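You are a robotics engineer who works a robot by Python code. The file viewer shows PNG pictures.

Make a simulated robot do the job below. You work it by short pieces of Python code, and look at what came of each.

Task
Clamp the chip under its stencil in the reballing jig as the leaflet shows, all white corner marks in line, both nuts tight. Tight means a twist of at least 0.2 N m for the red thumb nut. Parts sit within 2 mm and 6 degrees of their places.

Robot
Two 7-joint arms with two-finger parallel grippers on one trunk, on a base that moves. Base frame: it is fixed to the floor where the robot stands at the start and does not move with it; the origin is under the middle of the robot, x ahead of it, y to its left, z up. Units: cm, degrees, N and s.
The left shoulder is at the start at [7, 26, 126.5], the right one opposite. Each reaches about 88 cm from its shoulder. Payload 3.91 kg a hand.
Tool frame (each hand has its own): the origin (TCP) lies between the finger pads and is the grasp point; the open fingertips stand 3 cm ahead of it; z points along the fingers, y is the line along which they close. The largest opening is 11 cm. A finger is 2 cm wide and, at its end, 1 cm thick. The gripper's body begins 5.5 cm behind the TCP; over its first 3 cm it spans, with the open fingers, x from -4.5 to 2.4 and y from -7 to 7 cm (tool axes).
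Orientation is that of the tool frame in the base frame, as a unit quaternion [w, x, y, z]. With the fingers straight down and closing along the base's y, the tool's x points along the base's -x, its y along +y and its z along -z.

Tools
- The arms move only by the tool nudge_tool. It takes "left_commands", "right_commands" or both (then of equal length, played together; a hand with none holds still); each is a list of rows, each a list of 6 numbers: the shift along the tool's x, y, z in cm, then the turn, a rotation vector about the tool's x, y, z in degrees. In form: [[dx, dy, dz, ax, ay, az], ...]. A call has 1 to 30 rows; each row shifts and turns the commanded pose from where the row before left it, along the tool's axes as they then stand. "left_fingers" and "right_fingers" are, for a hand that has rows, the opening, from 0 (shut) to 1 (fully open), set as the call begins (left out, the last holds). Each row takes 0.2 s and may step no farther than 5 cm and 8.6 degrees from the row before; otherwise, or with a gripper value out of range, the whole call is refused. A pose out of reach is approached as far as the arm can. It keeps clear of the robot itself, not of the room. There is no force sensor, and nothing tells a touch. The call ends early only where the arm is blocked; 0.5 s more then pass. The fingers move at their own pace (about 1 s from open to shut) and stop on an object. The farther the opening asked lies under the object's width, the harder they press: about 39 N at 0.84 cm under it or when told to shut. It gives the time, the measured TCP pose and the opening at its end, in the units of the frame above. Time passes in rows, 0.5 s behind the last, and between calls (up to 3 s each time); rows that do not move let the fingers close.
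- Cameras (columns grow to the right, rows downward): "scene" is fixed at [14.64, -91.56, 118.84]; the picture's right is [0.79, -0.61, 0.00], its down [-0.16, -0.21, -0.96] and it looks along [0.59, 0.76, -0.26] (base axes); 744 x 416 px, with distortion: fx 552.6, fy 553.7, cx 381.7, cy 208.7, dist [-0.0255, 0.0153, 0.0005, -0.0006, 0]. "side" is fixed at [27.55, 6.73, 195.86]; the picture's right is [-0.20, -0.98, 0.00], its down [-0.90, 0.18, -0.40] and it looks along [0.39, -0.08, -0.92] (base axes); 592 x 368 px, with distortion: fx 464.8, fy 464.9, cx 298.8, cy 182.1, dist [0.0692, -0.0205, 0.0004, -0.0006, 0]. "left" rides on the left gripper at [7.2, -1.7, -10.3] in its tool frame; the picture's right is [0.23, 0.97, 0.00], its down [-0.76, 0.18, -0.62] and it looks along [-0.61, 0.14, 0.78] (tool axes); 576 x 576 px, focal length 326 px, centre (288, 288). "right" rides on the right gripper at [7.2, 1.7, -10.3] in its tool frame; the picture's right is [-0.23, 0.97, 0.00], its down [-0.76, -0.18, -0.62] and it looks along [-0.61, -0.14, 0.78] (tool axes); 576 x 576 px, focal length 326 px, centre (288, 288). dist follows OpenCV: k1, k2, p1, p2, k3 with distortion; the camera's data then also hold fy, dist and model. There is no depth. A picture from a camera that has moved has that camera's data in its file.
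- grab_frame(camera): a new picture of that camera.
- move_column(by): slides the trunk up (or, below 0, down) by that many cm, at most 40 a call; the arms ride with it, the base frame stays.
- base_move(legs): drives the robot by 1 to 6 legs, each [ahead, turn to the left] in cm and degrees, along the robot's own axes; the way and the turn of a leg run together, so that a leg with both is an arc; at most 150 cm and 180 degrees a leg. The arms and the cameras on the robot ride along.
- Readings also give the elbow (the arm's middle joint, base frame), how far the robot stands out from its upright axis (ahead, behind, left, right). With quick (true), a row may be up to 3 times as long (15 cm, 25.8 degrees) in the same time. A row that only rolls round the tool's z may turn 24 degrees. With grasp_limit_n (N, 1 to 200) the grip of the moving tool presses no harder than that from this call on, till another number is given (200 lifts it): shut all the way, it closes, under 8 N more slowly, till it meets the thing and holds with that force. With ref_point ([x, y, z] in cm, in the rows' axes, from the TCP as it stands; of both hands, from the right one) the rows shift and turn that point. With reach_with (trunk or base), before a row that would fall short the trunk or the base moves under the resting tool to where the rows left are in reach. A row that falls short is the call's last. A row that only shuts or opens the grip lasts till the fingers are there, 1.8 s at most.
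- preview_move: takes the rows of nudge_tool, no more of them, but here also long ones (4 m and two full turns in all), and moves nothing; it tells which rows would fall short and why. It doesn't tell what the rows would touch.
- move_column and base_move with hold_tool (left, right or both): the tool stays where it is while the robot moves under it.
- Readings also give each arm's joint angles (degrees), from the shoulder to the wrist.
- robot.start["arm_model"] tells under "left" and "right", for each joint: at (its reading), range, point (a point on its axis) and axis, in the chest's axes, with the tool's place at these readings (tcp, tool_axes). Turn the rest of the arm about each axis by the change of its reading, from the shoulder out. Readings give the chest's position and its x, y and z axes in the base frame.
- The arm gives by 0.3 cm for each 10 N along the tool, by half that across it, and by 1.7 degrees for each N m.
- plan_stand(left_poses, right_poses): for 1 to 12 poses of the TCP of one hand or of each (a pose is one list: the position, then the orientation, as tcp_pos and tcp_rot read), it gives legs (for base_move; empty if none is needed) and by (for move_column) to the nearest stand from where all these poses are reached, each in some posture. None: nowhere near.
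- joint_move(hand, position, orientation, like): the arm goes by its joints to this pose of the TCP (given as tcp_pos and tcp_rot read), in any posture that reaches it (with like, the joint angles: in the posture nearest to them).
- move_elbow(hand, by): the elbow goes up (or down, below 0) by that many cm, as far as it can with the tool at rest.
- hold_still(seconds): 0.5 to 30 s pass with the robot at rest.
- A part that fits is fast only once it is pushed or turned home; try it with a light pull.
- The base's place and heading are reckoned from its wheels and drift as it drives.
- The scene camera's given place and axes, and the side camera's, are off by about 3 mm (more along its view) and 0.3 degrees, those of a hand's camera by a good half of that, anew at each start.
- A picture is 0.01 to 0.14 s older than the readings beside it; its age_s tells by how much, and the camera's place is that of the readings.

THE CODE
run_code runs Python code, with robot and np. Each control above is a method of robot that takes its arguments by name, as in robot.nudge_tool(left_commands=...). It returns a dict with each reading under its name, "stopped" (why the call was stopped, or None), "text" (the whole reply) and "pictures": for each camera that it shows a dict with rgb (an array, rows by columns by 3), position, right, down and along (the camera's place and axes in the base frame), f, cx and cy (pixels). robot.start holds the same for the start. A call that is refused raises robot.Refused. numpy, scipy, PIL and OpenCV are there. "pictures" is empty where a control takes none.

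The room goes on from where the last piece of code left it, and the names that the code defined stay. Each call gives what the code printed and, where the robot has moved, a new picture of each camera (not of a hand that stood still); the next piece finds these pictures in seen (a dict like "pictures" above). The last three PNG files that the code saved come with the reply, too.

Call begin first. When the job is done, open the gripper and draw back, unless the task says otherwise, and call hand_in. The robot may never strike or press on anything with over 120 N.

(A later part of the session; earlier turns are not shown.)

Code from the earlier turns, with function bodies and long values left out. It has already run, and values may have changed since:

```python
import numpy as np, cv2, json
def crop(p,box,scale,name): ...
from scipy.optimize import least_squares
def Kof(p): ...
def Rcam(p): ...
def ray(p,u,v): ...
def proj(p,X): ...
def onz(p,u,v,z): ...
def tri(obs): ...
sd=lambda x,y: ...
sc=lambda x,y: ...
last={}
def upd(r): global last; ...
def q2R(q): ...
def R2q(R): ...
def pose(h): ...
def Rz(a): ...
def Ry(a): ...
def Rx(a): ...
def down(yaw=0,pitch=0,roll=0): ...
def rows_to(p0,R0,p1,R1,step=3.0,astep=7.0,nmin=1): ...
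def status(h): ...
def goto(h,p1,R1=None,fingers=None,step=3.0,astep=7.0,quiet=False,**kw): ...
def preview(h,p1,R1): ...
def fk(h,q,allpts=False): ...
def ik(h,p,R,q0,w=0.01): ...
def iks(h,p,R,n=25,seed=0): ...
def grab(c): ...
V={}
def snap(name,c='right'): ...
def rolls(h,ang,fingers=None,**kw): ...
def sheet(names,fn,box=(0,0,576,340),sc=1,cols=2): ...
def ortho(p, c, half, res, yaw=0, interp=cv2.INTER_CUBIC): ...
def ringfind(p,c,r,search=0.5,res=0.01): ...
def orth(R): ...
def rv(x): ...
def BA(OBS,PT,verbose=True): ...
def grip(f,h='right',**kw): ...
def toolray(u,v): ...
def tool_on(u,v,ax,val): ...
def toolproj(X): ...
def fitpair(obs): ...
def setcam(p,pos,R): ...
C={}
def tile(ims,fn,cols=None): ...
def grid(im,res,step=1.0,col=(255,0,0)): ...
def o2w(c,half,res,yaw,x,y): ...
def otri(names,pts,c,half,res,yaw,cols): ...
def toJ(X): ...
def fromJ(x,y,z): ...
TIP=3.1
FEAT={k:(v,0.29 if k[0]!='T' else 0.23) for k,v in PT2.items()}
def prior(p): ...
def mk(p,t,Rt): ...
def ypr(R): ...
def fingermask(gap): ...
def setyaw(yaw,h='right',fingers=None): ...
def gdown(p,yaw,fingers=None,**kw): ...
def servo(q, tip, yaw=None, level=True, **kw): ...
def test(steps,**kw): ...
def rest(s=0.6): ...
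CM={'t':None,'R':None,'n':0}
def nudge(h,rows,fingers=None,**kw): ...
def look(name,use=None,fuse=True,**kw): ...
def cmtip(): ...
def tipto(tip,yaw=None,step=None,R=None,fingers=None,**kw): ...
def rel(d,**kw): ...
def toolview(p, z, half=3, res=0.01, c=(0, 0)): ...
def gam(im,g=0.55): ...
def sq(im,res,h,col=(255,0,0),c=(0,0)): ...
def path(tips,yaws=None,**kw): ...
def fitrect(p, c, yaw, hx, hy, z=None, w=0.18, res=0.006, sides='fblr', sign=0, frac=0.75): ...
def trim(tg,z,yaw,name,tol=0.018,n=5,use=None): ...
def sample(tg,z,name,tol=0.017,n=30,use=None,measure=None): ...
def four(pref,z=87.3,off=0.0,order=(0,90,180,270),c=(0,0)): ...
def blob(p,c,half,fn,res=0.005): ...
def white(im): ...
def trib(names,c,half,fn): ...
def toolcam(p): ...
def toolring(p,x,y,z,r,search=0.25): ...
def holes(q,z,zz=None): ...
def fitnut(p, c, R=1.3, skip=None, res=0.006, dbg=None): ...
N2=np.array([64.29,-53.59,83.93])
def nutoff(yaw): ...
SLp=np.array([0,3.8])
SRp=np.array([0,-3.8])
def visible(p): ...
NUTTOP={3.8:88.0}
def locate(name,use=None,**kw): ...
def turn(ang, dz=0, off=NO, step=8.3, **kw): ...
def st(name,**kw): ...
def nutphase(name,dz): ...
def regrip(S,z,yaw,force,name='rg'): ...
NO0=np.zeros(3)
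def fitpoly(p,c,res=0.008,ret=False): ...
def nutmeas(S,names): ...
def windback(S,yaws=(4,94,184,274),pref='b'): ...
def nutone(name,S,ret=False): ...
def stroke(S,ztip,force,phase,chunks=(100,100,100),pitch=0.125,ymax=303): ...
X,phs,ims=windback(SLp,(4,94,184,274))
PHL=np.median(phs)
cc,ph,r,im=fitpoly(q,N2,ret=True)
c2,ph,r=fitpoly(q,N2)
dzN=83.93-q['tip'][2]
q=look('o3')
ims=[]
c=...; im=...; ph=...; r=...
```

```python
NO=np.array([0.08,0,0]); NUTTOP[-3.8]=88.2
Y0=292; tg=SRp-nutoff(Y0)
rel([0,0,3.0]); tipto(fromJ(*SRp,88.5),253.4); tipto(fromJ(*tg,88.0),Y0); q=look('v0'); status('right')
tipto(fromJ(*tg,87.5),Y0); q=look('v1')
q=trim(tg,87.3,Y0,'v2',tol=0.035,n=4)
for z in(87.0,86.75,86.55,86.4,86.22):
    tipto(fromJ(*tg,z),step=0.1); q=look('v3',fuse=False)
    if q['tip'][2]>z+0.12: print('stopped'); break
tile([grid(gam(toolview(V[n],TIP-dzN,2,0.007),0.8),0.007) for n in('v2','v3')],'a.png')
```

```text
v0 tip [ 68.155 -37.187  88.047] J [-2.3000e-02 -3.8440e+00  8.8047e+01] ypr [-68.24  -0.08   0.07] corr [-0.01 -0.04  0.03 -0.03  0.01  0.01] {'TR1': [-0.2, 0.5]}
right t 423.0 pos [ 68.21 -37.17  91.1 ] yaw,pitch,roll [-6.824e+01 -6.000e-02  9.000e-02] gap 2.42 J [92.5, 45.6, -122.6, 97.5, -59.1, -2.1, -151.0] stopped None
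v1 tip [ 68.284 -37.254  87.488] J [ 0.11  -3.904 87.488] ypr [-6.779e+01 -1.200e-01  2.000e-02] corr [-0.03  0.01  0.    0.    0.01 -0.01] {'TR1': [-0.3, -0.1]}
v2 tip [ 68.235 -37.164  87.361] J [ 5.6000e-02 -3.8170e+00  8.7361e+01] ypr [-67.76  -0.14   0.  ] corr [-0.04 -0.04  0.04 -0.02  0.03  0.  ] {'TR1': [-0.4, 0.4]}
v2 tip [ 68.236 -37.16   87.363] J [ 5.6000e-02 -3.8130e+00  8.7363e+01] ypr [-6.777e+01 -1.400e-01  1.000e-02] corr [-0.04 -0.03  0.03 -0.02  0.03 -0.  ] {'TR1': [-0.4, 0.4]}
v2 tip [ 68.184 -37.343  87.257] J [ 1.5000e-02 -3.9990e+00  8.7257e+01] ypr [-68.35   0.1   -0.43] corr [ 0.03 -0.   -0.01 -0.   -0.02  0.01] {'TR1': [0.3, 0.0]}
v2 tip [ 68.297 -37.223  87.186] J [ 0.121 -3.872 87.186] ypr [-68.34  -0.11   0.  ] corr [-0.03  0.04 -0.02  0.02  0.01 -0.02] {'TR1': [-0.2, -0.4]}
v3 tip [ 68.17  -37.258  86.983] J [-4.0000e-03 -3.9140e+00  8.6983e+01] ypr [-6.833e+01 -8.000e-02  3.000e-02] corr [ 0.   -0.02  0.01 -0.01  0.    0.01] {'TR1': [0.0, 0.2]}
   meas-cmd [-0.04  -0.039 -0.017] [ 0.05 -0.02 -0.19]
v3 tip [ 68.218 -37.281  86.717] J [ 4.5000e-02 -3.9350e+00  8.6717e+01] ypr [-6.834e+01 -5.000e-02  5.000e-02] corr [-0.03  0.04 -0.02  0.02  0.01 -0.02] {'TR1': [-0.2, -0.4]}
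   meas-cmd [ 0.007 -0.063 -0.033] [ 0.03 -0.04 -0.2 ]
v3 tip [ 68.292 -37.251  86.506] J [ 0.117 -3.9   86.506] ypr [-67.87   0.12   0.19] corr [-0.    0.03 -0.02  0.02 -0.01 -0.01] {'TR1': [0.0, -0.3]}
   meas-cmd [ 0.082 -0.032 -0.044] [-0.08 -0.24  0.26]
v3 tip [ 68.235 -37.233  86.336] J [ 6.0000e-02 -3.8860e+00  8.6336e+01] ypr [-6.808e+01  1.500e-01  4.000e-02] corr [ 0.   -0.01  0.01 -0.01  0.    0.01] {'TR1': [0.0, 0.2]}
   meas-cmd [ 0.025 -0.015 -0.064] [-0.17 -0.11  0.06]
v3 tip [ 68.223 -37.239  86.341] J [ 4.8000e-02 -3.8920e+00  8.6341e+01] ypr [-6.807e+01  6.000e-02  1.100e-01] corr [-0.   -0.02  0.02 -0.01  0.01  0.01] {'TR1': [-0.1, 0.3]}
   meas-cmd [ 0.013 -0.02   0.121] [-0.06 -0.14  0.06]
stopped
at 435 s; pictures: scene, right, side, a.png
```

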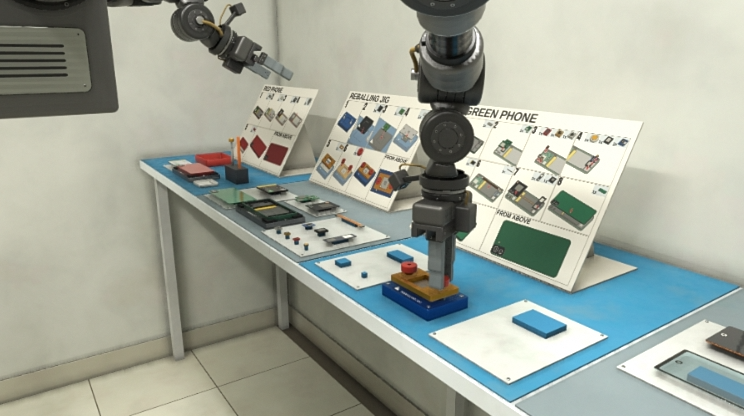

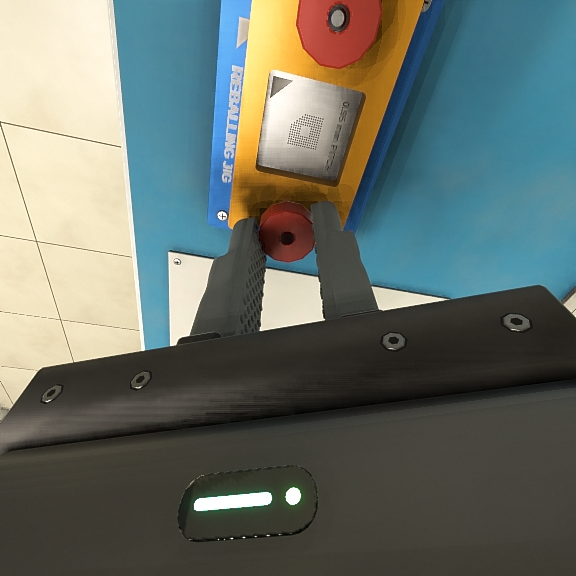

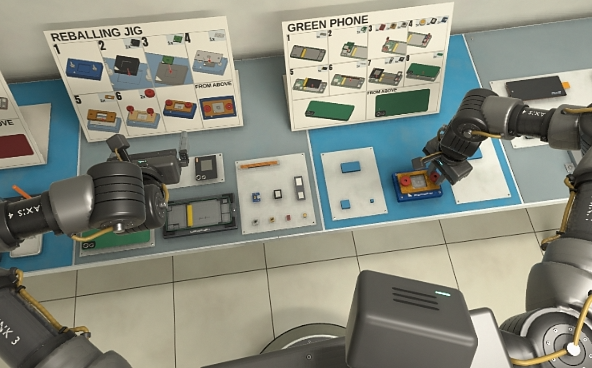

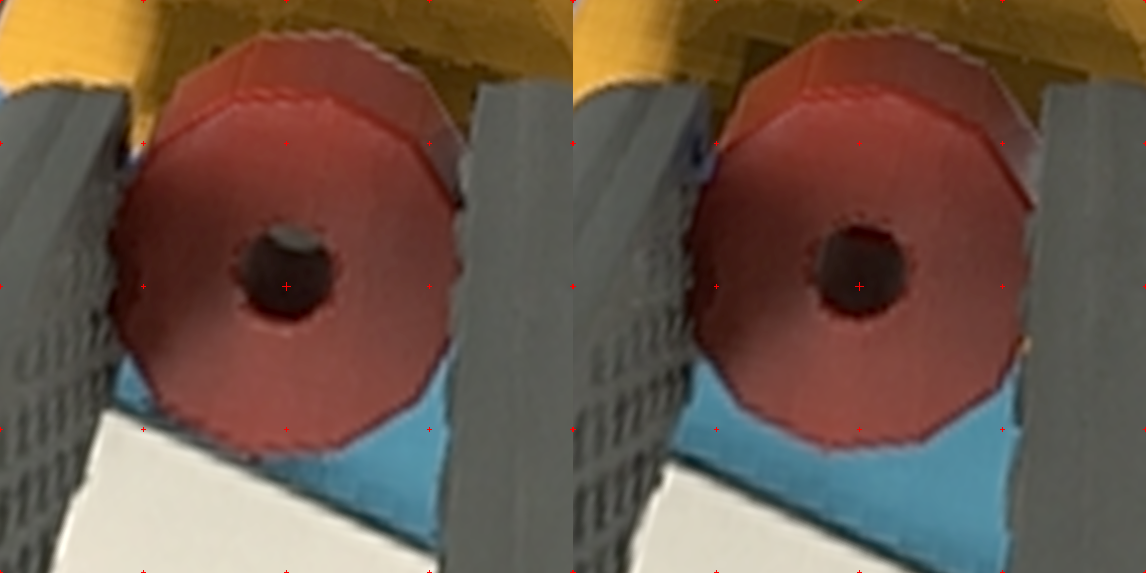

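```python
NUTTOP[-3.8]=87.28
for i in range(3):
    turn(100,0.015,NO); q=st('w%d'%i); nutone('w%d'%i,SRp)
rel([0,0,0.27],step=0.1); q=st('w3'); nutone('w3',SRp)
rel([0,0,-0.2],step=0.1); q=st('w4')
crop(grab('scene'),(375,240,475,320),9,'b.png')
```

```text
w0 tipJ [-0.091 -3.839 86.385] cmd [-7.7000e-02 -3.8210e+00  8.6205e+01] ypr [-1.6791e+02 -2.0000e-01  7.0000e-02] cmdyaw -168.14 lag 0.23 J7 -55.5 gap 2.37 n 5 None
    w0 top z 87.338 side 0.022 phase 3.8 in tool 6.7 r 1.228 gap 2.37
w1 tipJ [ 3.0000e-03 -3.6930e+00  8.6279e+01] cmd [-7.000e-03 -3.720e+00  8.619e+01] ypr [92.18 -0.41 -0.23] cmdyaw 91.86 lag 0.32 J7 42.2 gap 2.37 n 7 None
    w1 top z 87.212 side 0.008 phase 23.3 in tool 6.1 r 1.247 gap 2.37
w2 tipJ [ 0.096 -3.821 86.271] cmd [ 8.0000e-02 -3.8070e+00  8.6175e+01] ypr [-7.94  0.2   0.14] cmdyaw -8.14 lag 0.2 J7 141.6 gap 2.37 n 6 None
    w2 top z 87.16 side 0.008 phase 13.8 in tool 6.7 r 1.252 gap 2.37
w3 tipJ [ 0.099 -3.832 86.298] cmd [ 8.0000e-02 -3.8070e+00  8.6445e+01] ypr [-7.8   0.13  0.24] cmdyaw -8.14 lag 0.34 J7 141.6 gap 2.37 n 6 None
    w3 top z 87.2 side 0.018 phase 13.9 in tool 6.7 r 1.255 gap 2.37
w4 tipJ [ 0.099 -3.836 86.304] cmd [ 8.0000e-02 -3.8070e+00  8.6245e+01] ypr [-7.81  0.15  0.18] cmdyaw -8.14 lag 0.32 J7 141.5 gap 2.37 n 6 None
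at 448 s; pictures: scene, right, side, b.png
```

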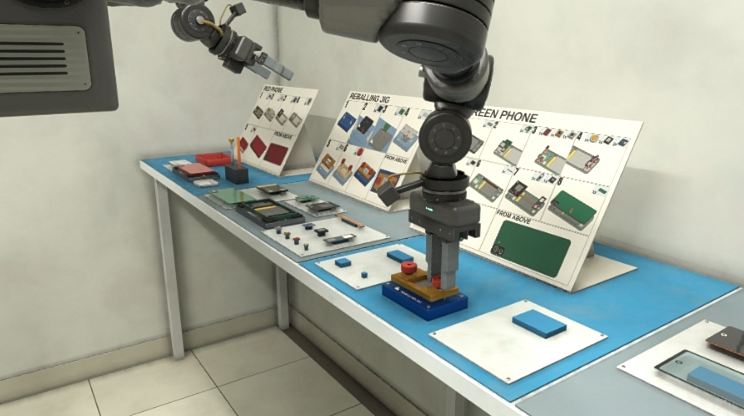

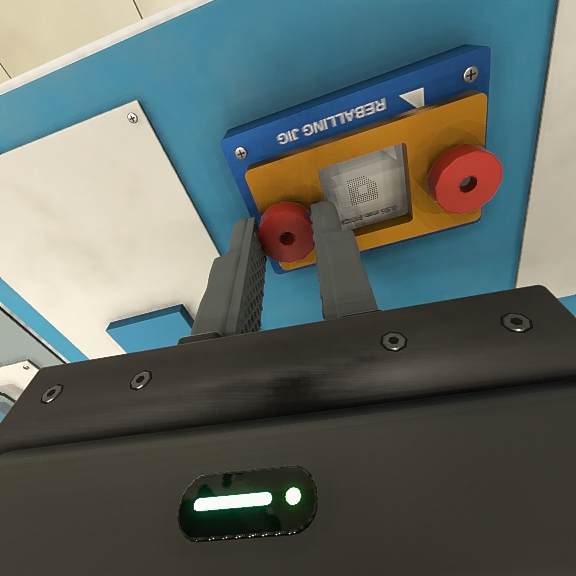

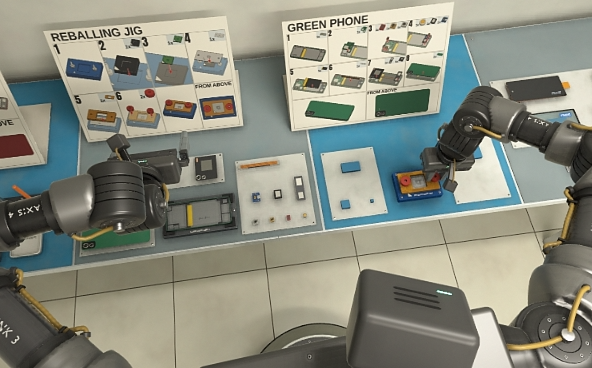

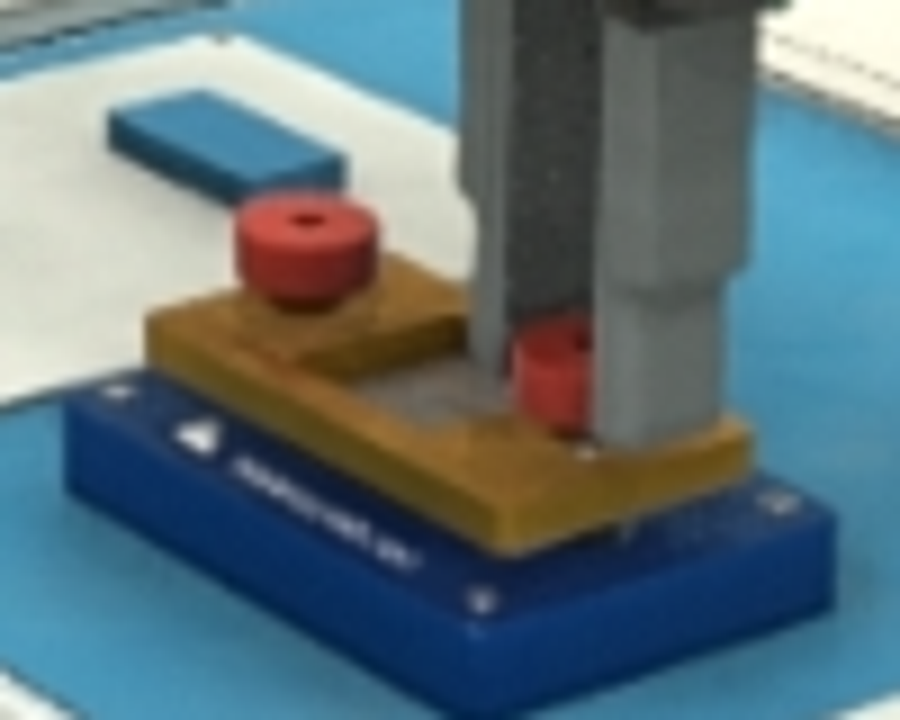

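```python
def cmed(phs):
    z=np.exp(1j*np.radians(np.array(phs)*12)).mean(); return float(np.degrees(np.angle(z))/12%30)
X,phs,ims=windback(SRp); NUTTOP[-3.8]=X[2]; PHR=cmed(phs)
for k in range(3):
    stroke(SRp,X[2]-0.87,12,PHR,chunks=(105,75,105),pitch=0.1,ymax=302)
    Xn,phs,ims=windback(SRp); d=X[2]-Xn[2]; X=Xn; NUTTOP[-3.8]=X[2]; PHR=cmed(phs); print('== down by',round(d,3))
    if d<0.03 or X[2]<87.02: break
tile(ims,'a.png',2)
```

```text
nut top [-1.0000e-02 -3.8010e+00  8.7194e+01] phases [np.float64(16.0), np.float64(13.5), np.float64(13.9), np.float64(14.9)] res 0.5
rgc tipJ [-3.0000e-03 -3.8410e+00  8.6298e+01] cmd [-2.5000e-02 -3.8080e+00  8.6335e+01] ypr [-6.07e+01 -4.10e-01 -1.00e-02] cmdyaw -60.54 lag -0.16 J7 -156.0 gap 2.44 n 5 None
    rgc top z 87.205 side 0.022 phase 13.9 in tool -0.4 r 1.265 gap 2.44
w0 tipJ [-5.1000e-02 -3.8060e+00  8.6264e+01] cmd [-2.5000e-02 -3.8080e+00  8.6306e+01] ypr [-1.653e+02  1.000e-01 -3.600e-01] cmdyaw -165.54 lag 0.24 J7 -56.3 gap 2.44 n 5 None
    w0 top z 87.269 side 0.017 phase 26.9 in tool -2.8 r 1.221 gap 2.44
    slip -2.4
w1 tipJ [-8.0000e-03 -3.7790e+00  8.6248e+01] cmd [-2.5000e-02 -3.8080e+00  8.6285e+01] ypr [1.1955e+02 1.4000e-01 7.0000e-02] cmdyaw 119.46 lag 0.1 J7 16.7 gap 2.43 n 7 None
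    w1 top z 87.149 side 0.005 phase 13.2 in tool -1.4 r 1.247 gap 2.43
    slip 1.4
w2 tipJ [ 1.9000e-02 -3.8100e+00  8.6244e+01] cmd [-2.5000e-02 -3.8080e+00  8.6256e+01] ypr [14.59 -0.34 -0.06] cmdyaw 14.46 lag 0.13 J7 121.5 gap 2.39 n 6 None
    w2 top z 87.094 side 0.012 phase 26.1 in tool -3.5 r 1.252 gap 2.39
    slip -2.1
nut top [-4.0000e-03 -3.8190e+00  8.7111e+01] phases [np.float64(27.2), np.float64(26.0), np.float64(25.9), np.float64(28.0)] res 0.3
== down by 0.083
rgc tipJ [ 0.088 -3.88  86.12 ] cmd [ 4.8000e-02 -3.8410e+00  8.6231e+01] ypr [-7.834e+01 -0.000e+00  3.000e-02] cmdyaw -78.28 lag -0.07 J7 -138.1 gap 2.44 n 4 None
    rgc top z 87.118 side 0.075 phase 26.5 in tool -0.1 r 1.252 gap 2.44
w0 tipJ [-1.8000e-02 -3.8230e+00  8.6193e+01] cmd [ 4.8000e-02 -3.8410e+00  8.6201e+01] ypr [1.7679e+02 1.5000e-01 9.0000e-02] cmdyaw 176.72 lag 0.07 J7 -35.0 gap 2.43 n 4 None
    w0 top z 87.152 side 0.022 phase 9.8 in tool -2.0 r 1.237 gap 2.43
    slip -1.8
w1 tipJ [-1.000e-03 -3.786e+00  8.612e+01] cmd [ 4.8000e-02 -3.8410e+00  8.6181e+01] ypr [ 1.0189e+02 -5.0000e-02  2.7000e-01] cmdyaw 101.72 lag 0.17 J7 38.0 gap 2.4 n 6 None
    w1 top z 87.099 side 0.001 phase 25.8 in tool -1.1 r 1.222 gap 2.4
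    slip 0.8
w2 tipJ [ 3.3000e-02 -3.8170e+00  8.6147e+01] cmd [ 4.8000e-02 -3.8410e+00  8.6151e+01] ypr [-3.3  -0.08  0.01] cmdyaw -3.28 lag -0.02 J7 142.8 gap 2.36 n 6 None
    w2 top z 87.017 side 0.013 phase 8.4 in tool -3.3 r 1.253 gap 2.36
    slip -2.1
nut top [-2.0000e-02 -3.7970e+00  8.7015e+01] phases [np.float64(6.0), np.float64(6.4), np.float64(6.5), np.float64(6.6)] res 0.4
== down by 0.096
at 504 s; pictures: scene, right, side, a.png
```

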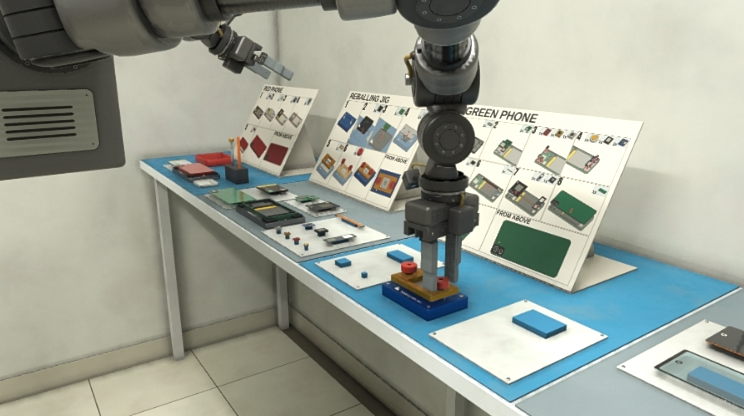

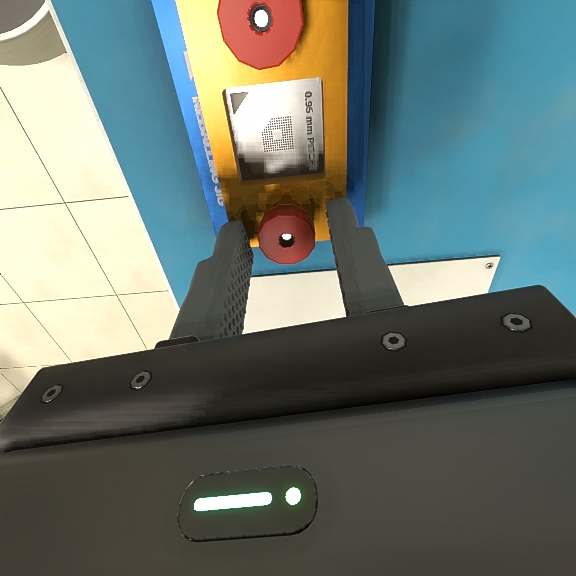

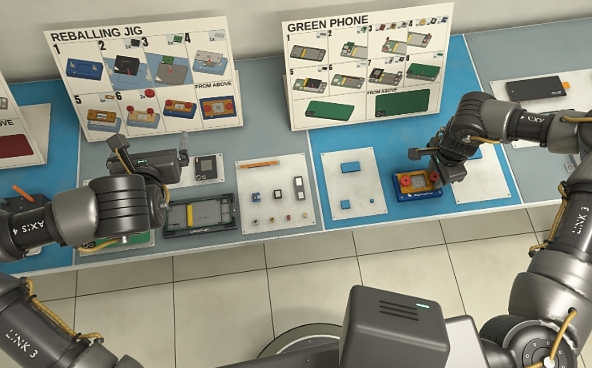

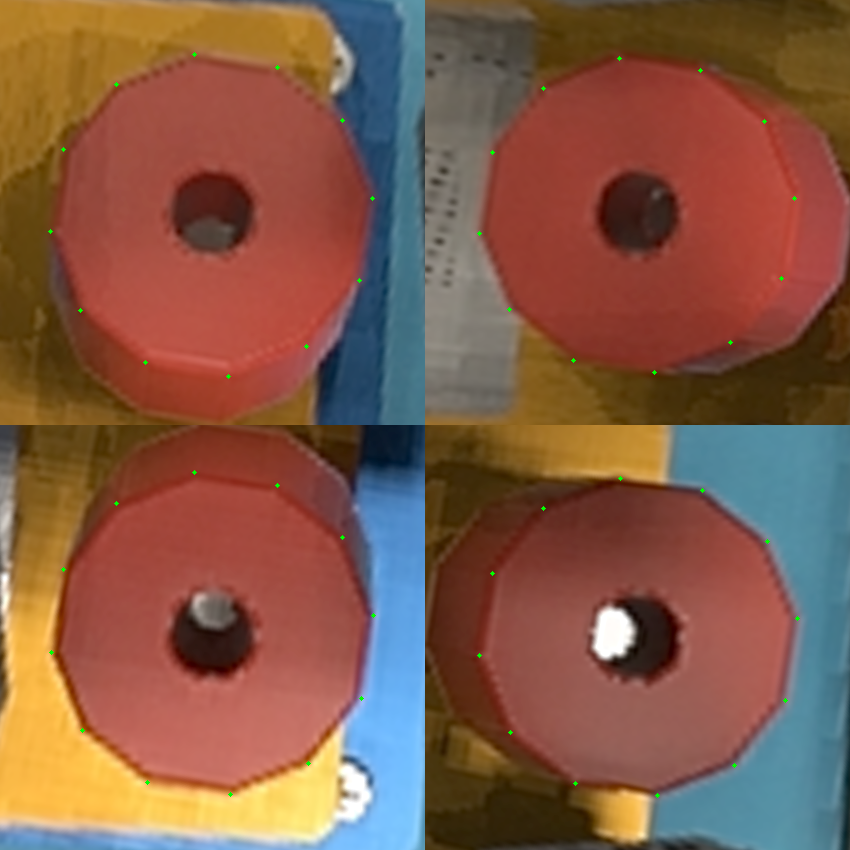

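```python
status('right'); print(last['chest position'],last['right_elbow'])
def seat(S,ztip,force,phase,ymax,n=6,a=45,thr=8,pitch=0.1):
    yaw=(phase-15-ymax)%30-30+ymax
    if last['right_finger_gap']<3.2: grip(0.33)
    setyaw(yaw); CM['n']=0; tipto(fromJ(*S,ztip),yaw); look('rg',verbose=False); tipto(fromJ(*S,ztip),yaw); look('rg',verbose=False)
    grip(0,grasp_limit_n=force); q=st('rgc'); z,ph,r0=nutone('rgc',S)
    for i in range(n):
        turn(a,pitch*a/360,NO0,step=7.5); q=st('w%d'%i); z,ph,r1=nutone('w%d'%i,S); d=(r1-r0+15)%30-15; print('    slip',round(d,1)); r0=r1
        if abs(d)>thr or last['stopped']: return True
    return False
hit=seat(SRp,X[2]-0.87,12,PHR,302); print(hit)
```

```text
right t 503.8 pos [ 68.22 -36.98  89.17] yaw,pitch,roll [-8.595e+01  8.000e-02  8.000e-02] gap 3.69 J [102.1, 45.3, -127.8, 102.3, -59.9, 2.2, -129.4] stopped None
[18.33, -0.02, 123.37] [53.47, -51.12, 127.65]
rgc tipJ [ 4.0000e-02 -3.8200e+00  8.6239e+01] cmd [ 1.0000e-03 -3.7810e+00  8.6156e+01] ypr [-68.56  -0.3   -0.12] cmdyaw -68.6 lag 0.04 J7 -148.2 gap 2.53 n 4 None
    rgc top z 87.046 side 0.028 phase 6.7 in tool 0.3 r 1.258 gap 2.53
w0 tipJ [-3.4000e-02 -3.8940e+00  8.6175e+01] cmd [ 1.0000e-03 -3.7810e+00  8.6143e+01] ypr [-1.1329e+02 -3.0000e-01 -8.0000e-02] cmdyaw -113.6 lag 0.31 J7 -104.7 gap 2.53 n 4 None
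    w0 top z 87.096 side 0.014 phase 22.1 in tool 0.4 r 1.255 gap 2.53
    slip 0.1
w1 tipJ [-3.0000e-02 -3.8580e+00  8.6206e+01] cmd [ 1.0000e-03 -3.7810e+00  8.6131e+01] ypr [-158.41    0.21   -0.21] cmdyaw -158.6 lag 0.19 J7 -60.2 gap 2.53 n 5 None
    w1 top z 87.082 side 0.057 phase 5.7 in tool -0.9 r 1.226 gap 2.53
    slip -1.3
w2 tipJ [-6.9000e-02 -3.7730e+00  8.6144e+01] cmd [ 1.0000e-03 -3.7810e+00  8.6118e+01] ypr [156.19   0.19  -0.25] cmdyaw 156.4 lag -0.21 J7 -16.1 gap 2.53 n 5 None
    w2 top z 87.027 side 0.006 phase 21.8 in tool 0.7 r 1.254 gap 2.53
    slip 1.5
w3 tipJ [-2.0000e-02 -3.7380e+00  8.6103e+01] cmd [ 1.0000e-03 -3.7810e+00  8.6106e+01] ypr [1.1147e+02 2.4000e-01 2.0000e-02] cmdyaw 111.4 lag 0.07 J7 28.8 gap 2.53 n 7 None
    w3 top z 86.977 side 0.007 phase 7.8 in tool 1.4 r 1.247 gap 2.53
    slip 0.7
w4 tipJ [ 2.7000e-02 -3.7770e+00  8.6144e+01] cmd [ 1.0000e-03 -3.7810e+00  8.6093e+01] ypr [66.37  0.38  0.07] cmdyaw 66.4 lag -0.03 J7 73.3 gap 2.53 n 6 None
    w4 top z 86.975 side 0.025 phase 23.2 in tool 1.8 r 1.251 gap 2.53
    slip 0.4
w5 tipJ [ 4.9000e-02 -3.7850e+00  8.6094e+01] cmd [ 1.0000e-03 -3.7810e+00  8.6081e+01] ypr [21.58  0.14  0.21] cmdyaw 21.4 lag 0.18 J7 118.5 gap 2.53 n 5 None
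    w5 top z 86.91 side 0.011 phase 8.6 in tool 2.0 r 1.262 gap 2.53
    slip 0.2
False
at 522 s; pictures: scene, right, side
```

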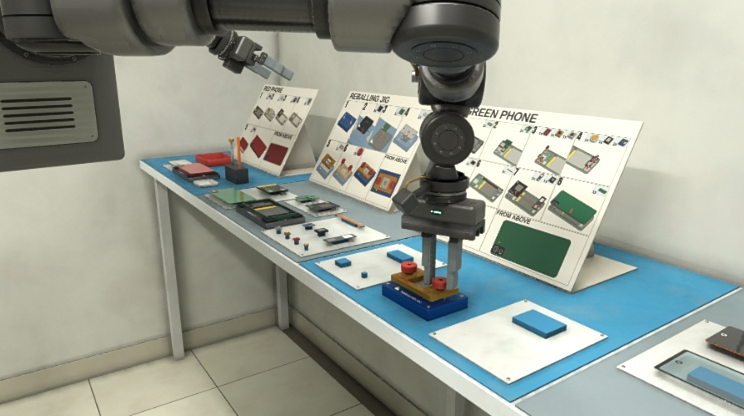

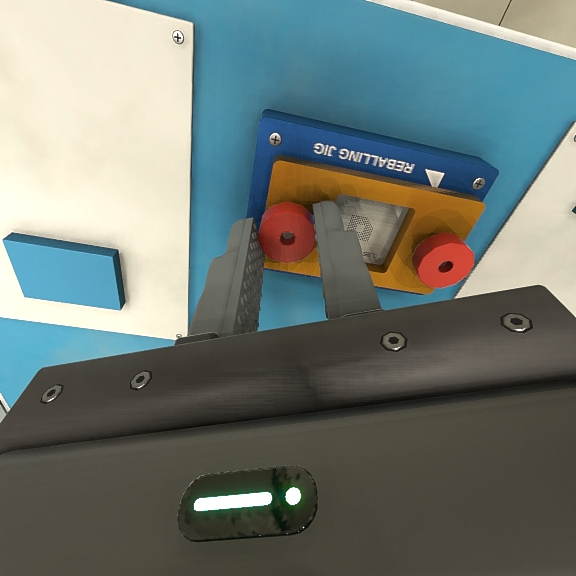

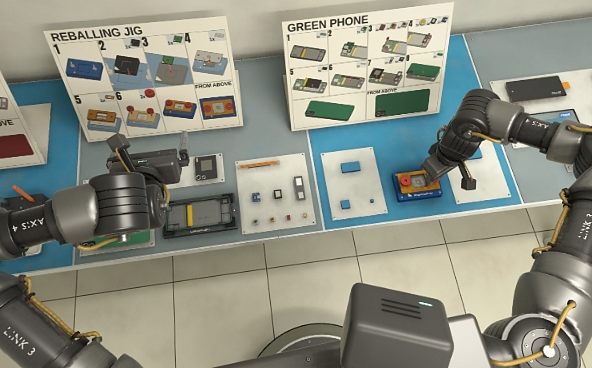

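```python
X,phs,ims=windback(SRp,(24,114,204,294)); NUTTOP[-3.8]=X[2]; PHR=cmed(phs)
hit=seat(SRp,X[2]-0.82,12,PHR,302); print(hit)
crop(grab('scene'),(375,240,475,320),9,'b.png')
```

```text
nut top [ 1.5000e-02 -3.8030e+00  8.6944e+01] phases [np.float64(16.3), np.float64(6.6), np.float64(7.9), np.float64(5.4)] res 1.3
rgc tipJ [ 6.4000e-02 -3.7330e+00  8.6118e+01] cmd [-2.3000e-02 -3.8020e+00  8.6133e+01] ypr [-6.699e+01 -1.600e-01  1.000e-02] cmdyaw -66.61 lag -0.38 J7 -148.6 gap 2.53 n 4 None
    rgc top z 86.868 side 0.076 phase 7.5 in tool -0.5 r 1.256 gap 2.53
w0 tipJ [-2.6000e-02 -3.8580e+00  8.6094e+01] cmd [-2.300e-02 -3.802e+00  8.612e+01] ypr [-1.1175e+02  9.0000e-02 -9.0000e-02] cmdyaw -111.61 lag -0.14 J7 -105.5 gap 2.53 n 5 None
    w0 top z 87.032 side 0.005 phase 23.2 in tool -0.1 r 1.257 gap 2.53
    slip 0.4
w1 tipJ [-1.0000e-03 -3.8250e+00  8.6025e+01] cmd [-2.3000e-02 -3.8020e+00  8.6108e+01] ypr [-1.5686e+02  6.0000e-02 -1.5000e-01] cmdyaw -156.61 lag -0.25 J7 -61.8 gap 2.53 n 5 None
    w1 top z 86.925 side 0.035 phase 6.7 in tool -1.4 r 1.218 gap 2.53
    slip -1.3
w2 tipJ [-3.500e-02 -3.791e+00  8.605e+01] cmd [-2.3000e-02 -3.8020e+00  8.6095e+01] ypr [ 1.5832e+02  2.1000e-01 -4.0000e-02] cmdyaw 158.39 lag -0.07 J7 -18.1 gap 2.53 n 5 None
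    w2 top z 86.939 side 0.006 phase 23.5 in tool 0.2 r 1.255 gap 2.53
    slip 1.6
w3 tipJ [-1.2000e-02 -3.7640e+00  8.5998e+01] cmd [-2.3000e-02 -3.8020e+00  8.6083e+01] ypr [ 1.1286e+02  1.0000e-02 -1.7000e-01] cmdyaw 113.39 lag -0.53 J7 26.5 gap 2.53 n 6 None
    w3 top z 86.895 side 0.003 phase 7.6 in tool -0.3 r 1.248 gap 2.53
    slip -0.5
w4 tipJ [ 2.6000e-02 -3.7960e+00  8.6028e+01] cmd [-2.300e-02 -3.802e+00  8.607e+01] ypr [68.23  0.08 -0.12] cmdyaw 68.39 lag -0.16 J7 70.9 gap 2.53 n 7 None
    w4 top z 86.897 side 0.029 phase 23.7 in tool 0.5 r 1.247 gap 2.53
    slip 0.8
w5 tipJ [ 3.1000e-02 -3.7930e+00  8.6009e+01] cmd [-2.3000e-02 -3.8020e+00  8.6058e+01] ypr [23.19  0.07  0.06] cmdyaw 23.39 lag -0.2 J7 116.7 gap 2.53 n 5 None
    w5 top z 86.843 side 0.007 phase 10.9 in tool 2.7 r 1.258 gap 2.53
    slip 2.3
False
at 547 s; pictures: scene, side, b.png
```

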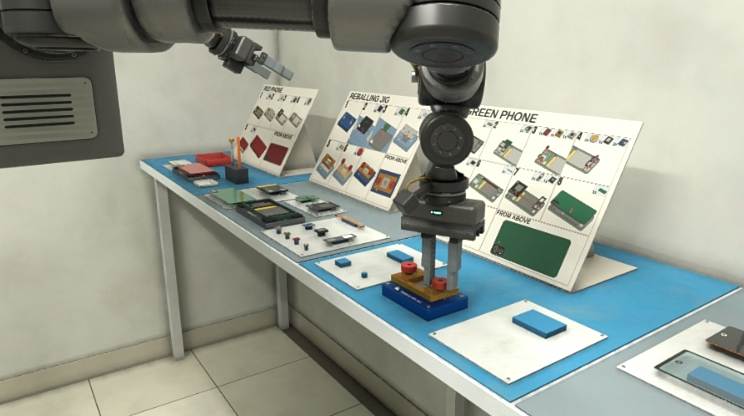

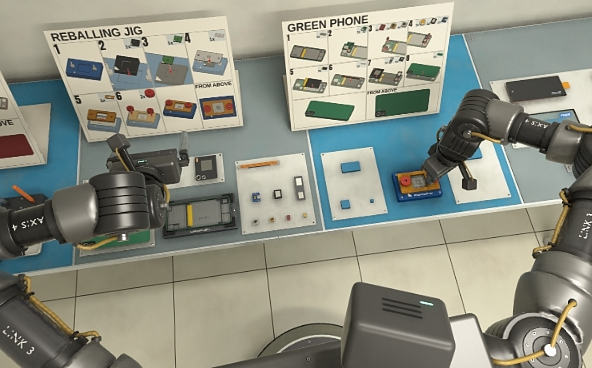

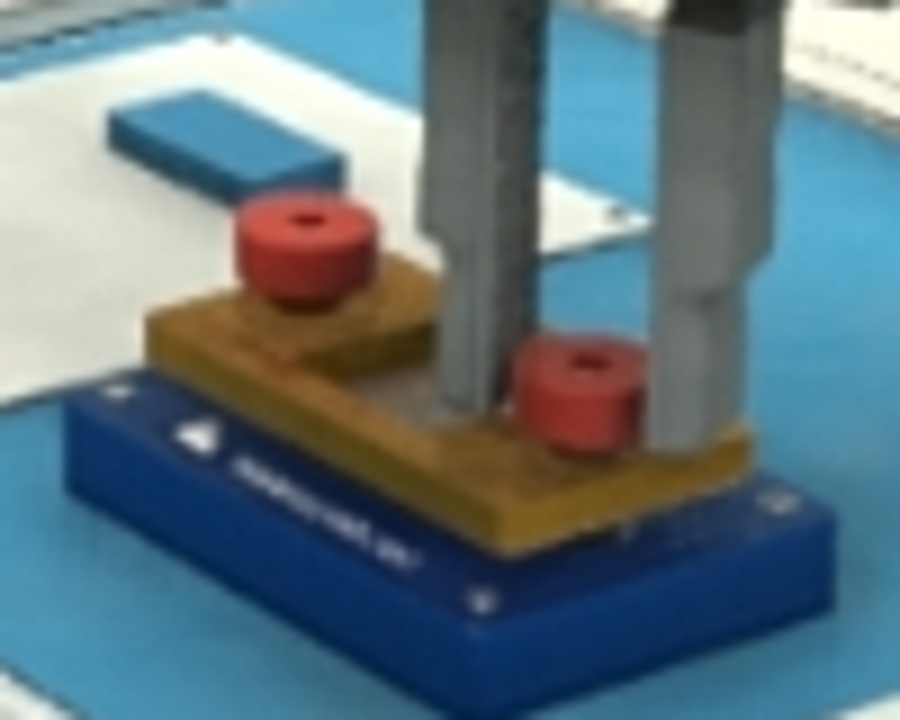

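```python
XR,phs,ims=windback(SRp,(24,114,204,294)); NUTTOP[-3.8]=XR[2]; PHR=cmed(phs[1:])
def hop(S,z):
    rel([0,0,88.2-cmtip()[2]]); tipto(fromJ(*S,88.2)); CM['n']=0; look('h',verbose=False); tipto(fromJ(*S,87.3)); q=look('h',verbose=False); print('hop',toJ(q['tip']).round(2))
    assert np.abs(toJ(q['tip'])[:2]-S).max()<0.2
    tipto(fromJ(*S,z))
hop(SLp,86.17)
hit=seat(SLp,86.17,12,PHL,312); print(hit)
XL,phs,ims=windback(SLp,(34,124,214,304)); NUTTOP[3.8]=XL[2]; PHL=cmed(phs); tile(ims,'a.png',2)
```

```text
nut top [ 8.0000e-03 -3.7980e+00  8.6843e+01] phases [np.float64(16.1), np.float64(9.3), np.float64(8.9), np.float64(10.0)] res 0.6
hop [4.000e-02 3.820e+00 8.728e+01]
rgc tipJ [-2.2000e-02  3.8140e+00  8.6242e+01] cmd [-1.9000e-02  3.8170e+00  8.6189e+01] ypr [-5.935e+01 -6.000e-02 -4.000e-02] cmdyaw -59.32 lag -0.03 J7 -146.5 gap 2.5 n 9 None
    rgc top z 87.011 side 0.007 phase 15.3 in tool -0.3 r 1.254 gap 2.5
w0 tipJ [-2.100e-02  3.830e+00  8.616e+01] cmd [-1.9000e-02  3.8170e+00  8.6176e+01] ypr [-1.0451e+02 -0.0000e+00 -4.0000e-02] cmdyaw -104.32 lag -0.19 J7 -103.0 gap 2.5 n 8 None
    w0 top z 86.934 side 0.028 phase 0.0 in tool -0.5 r 1.243 gap 2.5
    slip -0.2
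w1 tipJ [3.0000e-03 3.8280e+00 8.6159e+01] cmd [-1.9000e-02  3.8170e+00  8.6164e+01] ypr [-1.4957e+02  3.0000e-02 -1.3000e-01] cmdyaw -149.32 lag -0.25 J7 -60.0 gap 2.5 n 5 None
    w1 top z 87.004 side 0.001 phase 14.9 in tool -0.5 r 1.216 gap 2.5
    slip -0.0
w2 tipJ [3.0000e-02 3.7920e+00 8.6206e+01] cmd [-1.9000e-02  3.8170e+00  8.6151e+01] ypr [ 1.6525e+02 -1.6000e-01  1.0000e-02] cmdyaw 165.68 lag -0.43 J7 -16.1 gap 2.5 n 5 None
    w2 top z 86.956 side 0.004 phase 30.0 in tool -0.3 r 1.255 gap 2.5
    slip 0.2
w3 tipJ [1.6000e-02 3.7540e+00 8.6183e+01] cmd [-1.9000e-02  3.8170e+00  8.6139e+01] ypr [ 1.2051e+02 -2.8000e-01 -4.0000e-02] cmdyaw 120.68 lag -0.16 J7 28.3 gap 2.5 n 4 None
    w3 top z 86.893 side 0.008 phase 15.5 in tool -0.1 r 1.251 gap 2.5
    slip 0.2
w4 tipJ [4.2000e-02 3.7540e+00 8.6126e+01] cmd [-1.9000e-02  3.8170e+00  8.6126e+01] ypr [ 7.566e+01 -9.000e-02  5.000e-02] cmdyaw 75.68 lag -0.01 J7 73.1 gap 2.5 n 4 None
    w4 top z 86.846 side 0.061 phase 2.5 in tool 1.9 r 1.245 gap 2.5
    slip 1.9
w5 tipJ [5.5000e-02 3.8320e+00 8.6134e+01] cmd [-1.9000e-02  3.8170e+00  8.6114e+01] ypr [ 3.048e+01 -2.800e-01  3.000e-02] cmdyaw 30.68 lag -0.2 J7 118.3 gap 2.53 n 5 None
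    w5 top z 86.859 side 0.006 phase 23.8 in tool 8.3 r 1.249 gap 2.53
    slip 6.4
False
nut top [-1.0000e-02  3.7900e+00  8.6908e+01] phases [np.float64(24.2), np.float64(21.4), np.float64(21.1), np.float64(22.1)] res 0.3
at 586 s; pictures: scene, right, side, a.png
```

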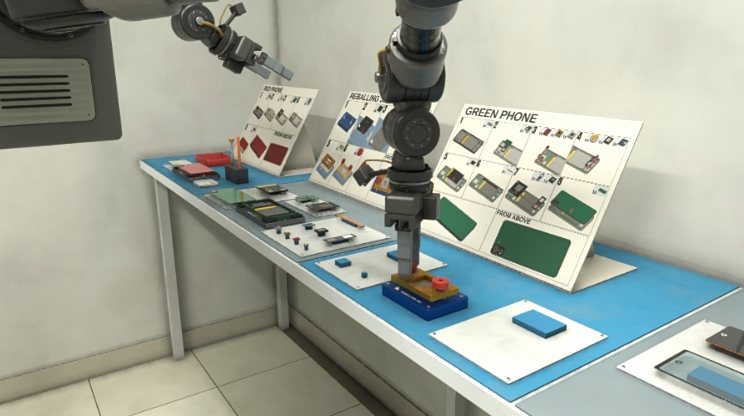

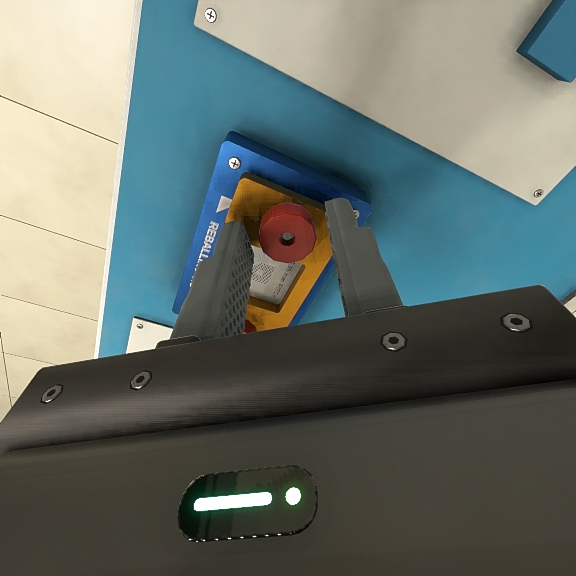

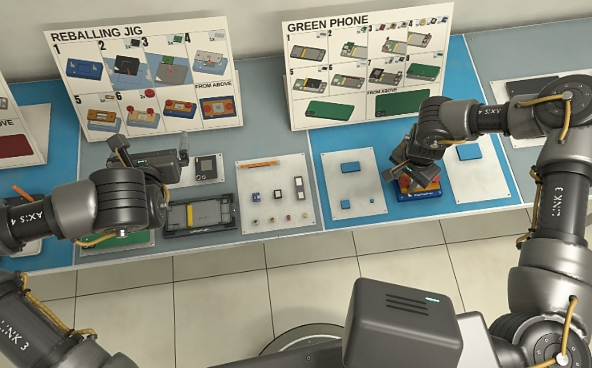

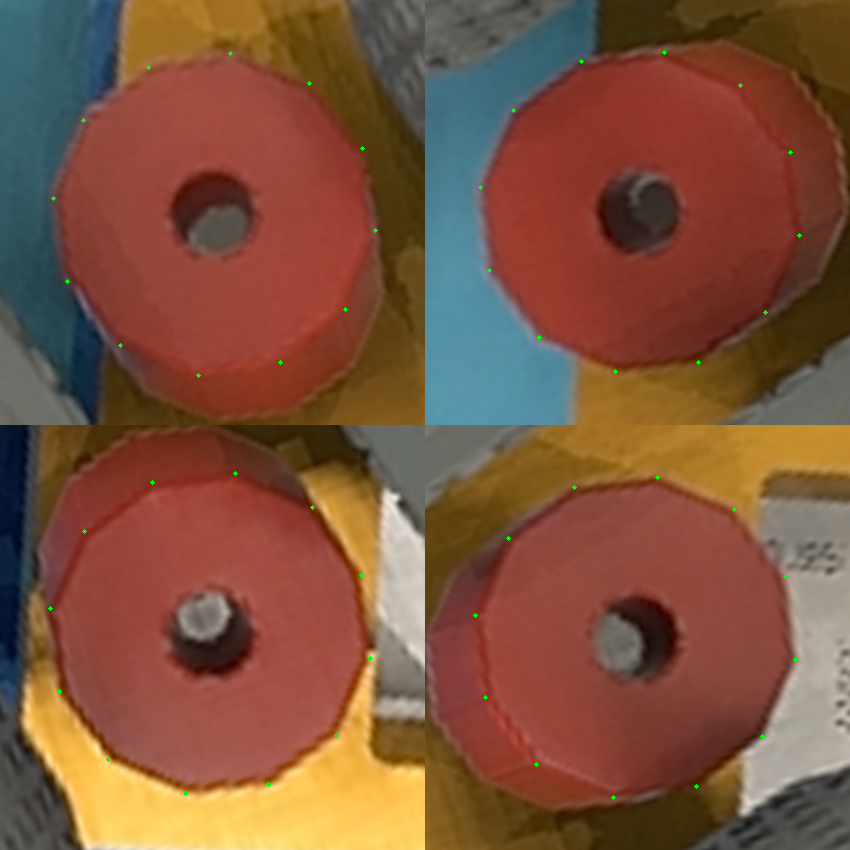

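```python
def fine(S,ztip,force,phase,ymax,n=8,a=20,stall=0.45,regrip=True):
    if regrip:
        yaw=(phase-15-ymax)%30-30+ymax
        if last['right_finger_gap']<3.2: grip(0.33)
        setyaw(yaw); CM['n']=0; tipto(fromJ(*S,ztip),yaw); look('rg',verbose=False); tipto(fromJ(*S,ztip),yaw); look('rg',verbose=False)
        grip(0,grasp_limit_n=force)
    q=st('rgc'); z,p0,r0=nutone('rgc',S); tot=0
    for i in range(n):
        turn(a,0,NO0,step=4); q=st('w%d'%i); z,p1,r1=nutone('w%d'%i,S); d=(p0-p1+5)%30-5; p0=p1; tot+=d; print('    nut turned',round(d,1),'of',a,'total',round(tot,1))
        if d<stall*a or last['stopped']: return True,p1
    return False,p1
hit,PHL=fine(SLp,86.08,12,PHL,312,n=12); print(hit)
```

```text
rgc tipJ [-2.4000e-02  3.8090e+00  8.6008e+01] cmd [-5.0000e-03  3.7640e+00  8.6058e+01] ypr [-5.297e+01 -2.700e-01  4.000e-02] cmdyaw -52.88 lag -0.1 J7 -151.4 gap 2.54 n 9 None
    rgc top z 86.94 side 0.009 phase 21.1 in tool -0.9 r 1.256 gap 2.54
w0 tipJ [2.7000e-02 3.6910e+00 8.6012e+01] cmd [-5.0000e-03  3.7640e+00  8.6058e+01] ypr [-7.276e+01  8.000e-02  4.000e-02] cmdyaw -72.88 lag 0.12 J7 -132.3 gap 2.46 n 8 None
    w0 top z 86.921 side 0.01 phase 13.7 in tool 11.4 r 1.254 gap 2.46
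    nut turned 7.4 of 20 total 7.4
True
at 593 s; pictures: scene, right, side
```

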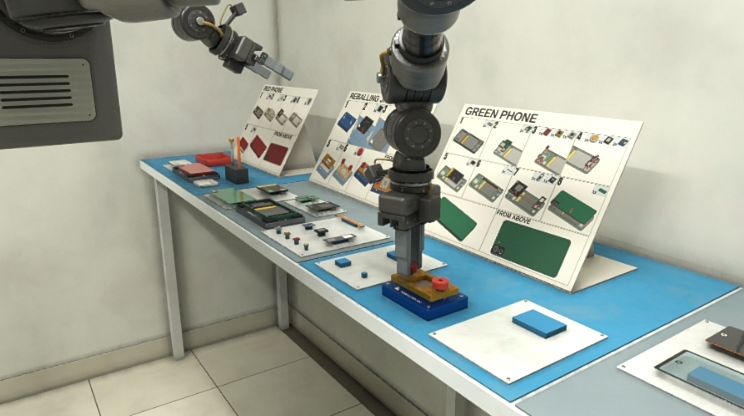

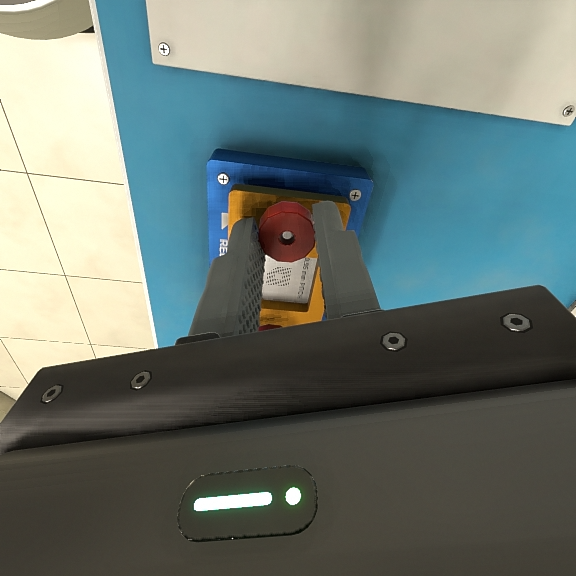

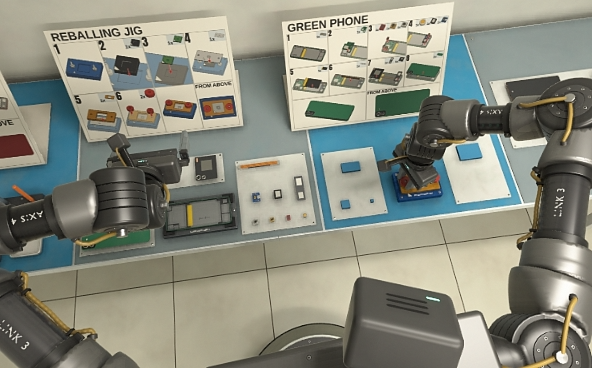

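```python
def relrot(n0,n1):
    # small change of the hand's pose between two pictures, from tracked background points lying on the bench
    a,b=C[n0],C[n1]; g0,g1=[cv2.cvtColor(x['rgb'],cv2.COLOR_RGB2GRAY) for x in(a,b)]
    keys=[k for k in visible(V[n0]) if k in visible(V[n1])]; m=np.maximum(fingermask(a['gap']),fingermask(b['gap']))
    X=[];U0=[];U1=[]
    for k in keys:
        P,r=FEAT[k]; uv=proj(a,P)[0]
        if m[int(uv[1]),int(uv[0])] or uv.min()<8 or uv.max()>567: continue
        p0=np.float32([[uv]]); p1,ok,_=cv2.calcOpticalFlowPyrLK(g0,g1,p0,np.float32([[proj(b,P)[0]]]),winSize=(17,17),maxLevel=0,flags=cv2.OPTFLOW_USE_INITIAL_FLOW,criteria=(3,50,0.001))
        if ok[0,0]: X.append(P);U1.append(p1[0,0])
    X=np.array(X);U1=np.array(U1)
    def f(x): return np.r_[(proj(mk(a,a['t']+x[:3],rv(x[3:])@a['R']),X)-U1).ravel()/0.08,x[:3]/0.1,x[3:5]/0.2,x[5]/2]
    r=least_squares(f,np.zeros(6),loss='soft_l1'); sd=np.sqrt(np.diag(np.linalg.inv(r.jac.T@r.jac)))
    print('   rel move',r.x[:3].round(3),'rot',r.x[3:].round(3),'sd yaw',sd[5].round(3),'pts',len(X),'dJ7',round(b['J'][6]-a['J'][6],2),'-> twist %.2f N m'%(-r.x[5]/1.7))
    return -r.x[5]/1.7
def spring():
    st('sa'); grip(0.33); st('sb'); return relrot('sa','sb')
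spring()
```

```text
sa tipJ [2.2000e-02 3.6940e+00 8.6013e+01] cmd [-5.0000e-03  3.7640e+00  8.6058e+01] ypr [-7.277e+01  9.000e-02  6.000e-02] cmdyaw -72.88 lag 0.11 J7 -132.2 gap 2.46 n 8 None
sb tipJ [3.9000e-02 3.7260e+00 8.6109e+01] cmd [-5.0000e-03  3.7640e+00  8.6058e+01] ypr [-7.279e+01  1.200e-01 -3.000e-02] cmdyaw -72.88 lag 0.08 J7 -132.2 gap 3.69 n 8 None
   rel move [0.009 0.021 0.07 ] rot [ 0.117  0.087 -0.019] sd yaw 0.058 pts 3 dJ7 0.0 -> twist 0.01 N m
at 595 s; pictures: scene, right, side
```

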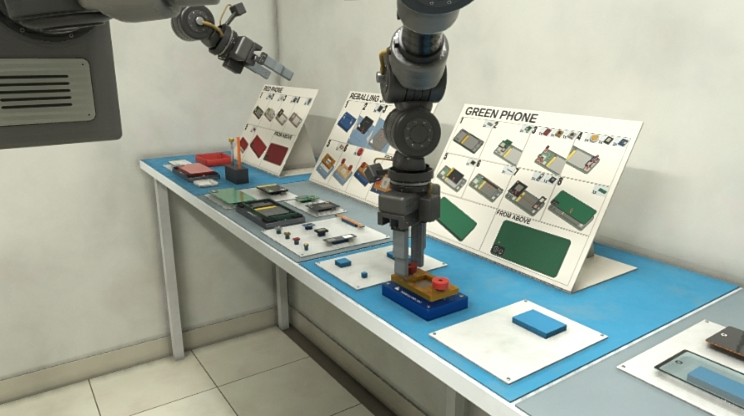

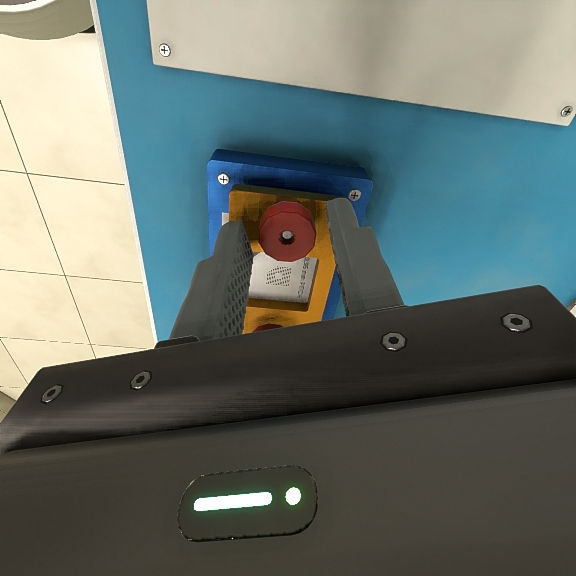

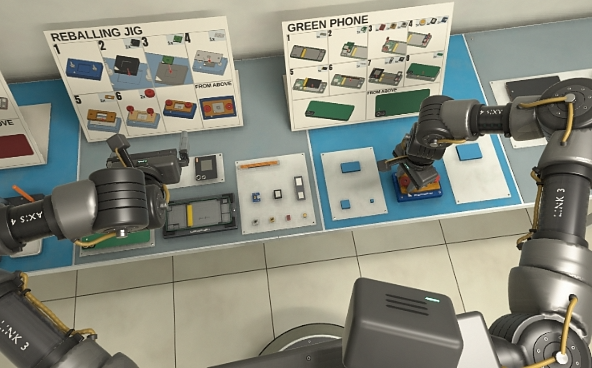

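```python
setyaw(280); hop(SRp,86.03)
hit,PHR=fine(SRp,86.03,12,PHR,302,n=13); print(hit)
crop(grab('scene'),(375,240,475,320),9,'b.png')
```

```text
hop [-6.000e-02 -3.890e+00  8.734e+01]
rgc tipJ [ 1.7000e-02 -3.7250e+00  8.6089e+01] cmd [-8.0000e-03 -3.7550e+00  8.6101e+01] ypr [-65.66  -0.33  -0.1 ] cmdyaw -65.74 lag 0.08 J7 -152.0 gap 2.53 n 4 None
    rgc top z 86.877 side 0.047 phase 9.2 in tool -0.1 r 1.259 gap 2.53
w0 tipJ [-6.1000e-02 -3.7390e+00  8.6108e+01] cmd [-8.0000e-03 -3.7550e+00  8.6101e+01] ypr [-85.46  -0.31  -0.25] cmdyaw -85.74 lag 0.27 J7 -133.0 gap 2.53 n 4 None
    w0 top z 86.921 side 0.054 phase 19.7 in tool 0.1 r 1.261 gap 2.53
    nut turned 19.6 of 20 total 19.6
w1 tipJ [ 4.1000e-02 -3.8110e+00  8.6017e+01] cmd [-8.0000e-03 -3.7550e+00  8.6101e+01] ypr [-105.58   -0.3    -0.26] cmdyaw -105.73 lag 0.15 J7 -113.7 gap 2.49 n 5 None
    w1 top z 86.884 side 0.048 phase 9.6 in tool 10.2 r 1.26 gap 2.49
    nut turned 10.0 of 20 total 29.6
w2 tipJ [-2.2000e-02 -3.8360e+00  8.6068e+01] cmd [-8.0000e-03 -3.7550e+00  8.6101e+01] ypr [-1.2551e+02 -8.0000e-02 -6.0000e-02] cmdyaw -125.73 lag 0.22 J7 -93.5 gap 2.36 n 4 None
    w2 top z 86.954 side 0.009 phase 6.4 in tool -3.1 r 1.259 gap 2.36
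    nut turned 3.3 of 20 total 32.8
True
at 612 s; pictures: scene, right, side, b.png
```

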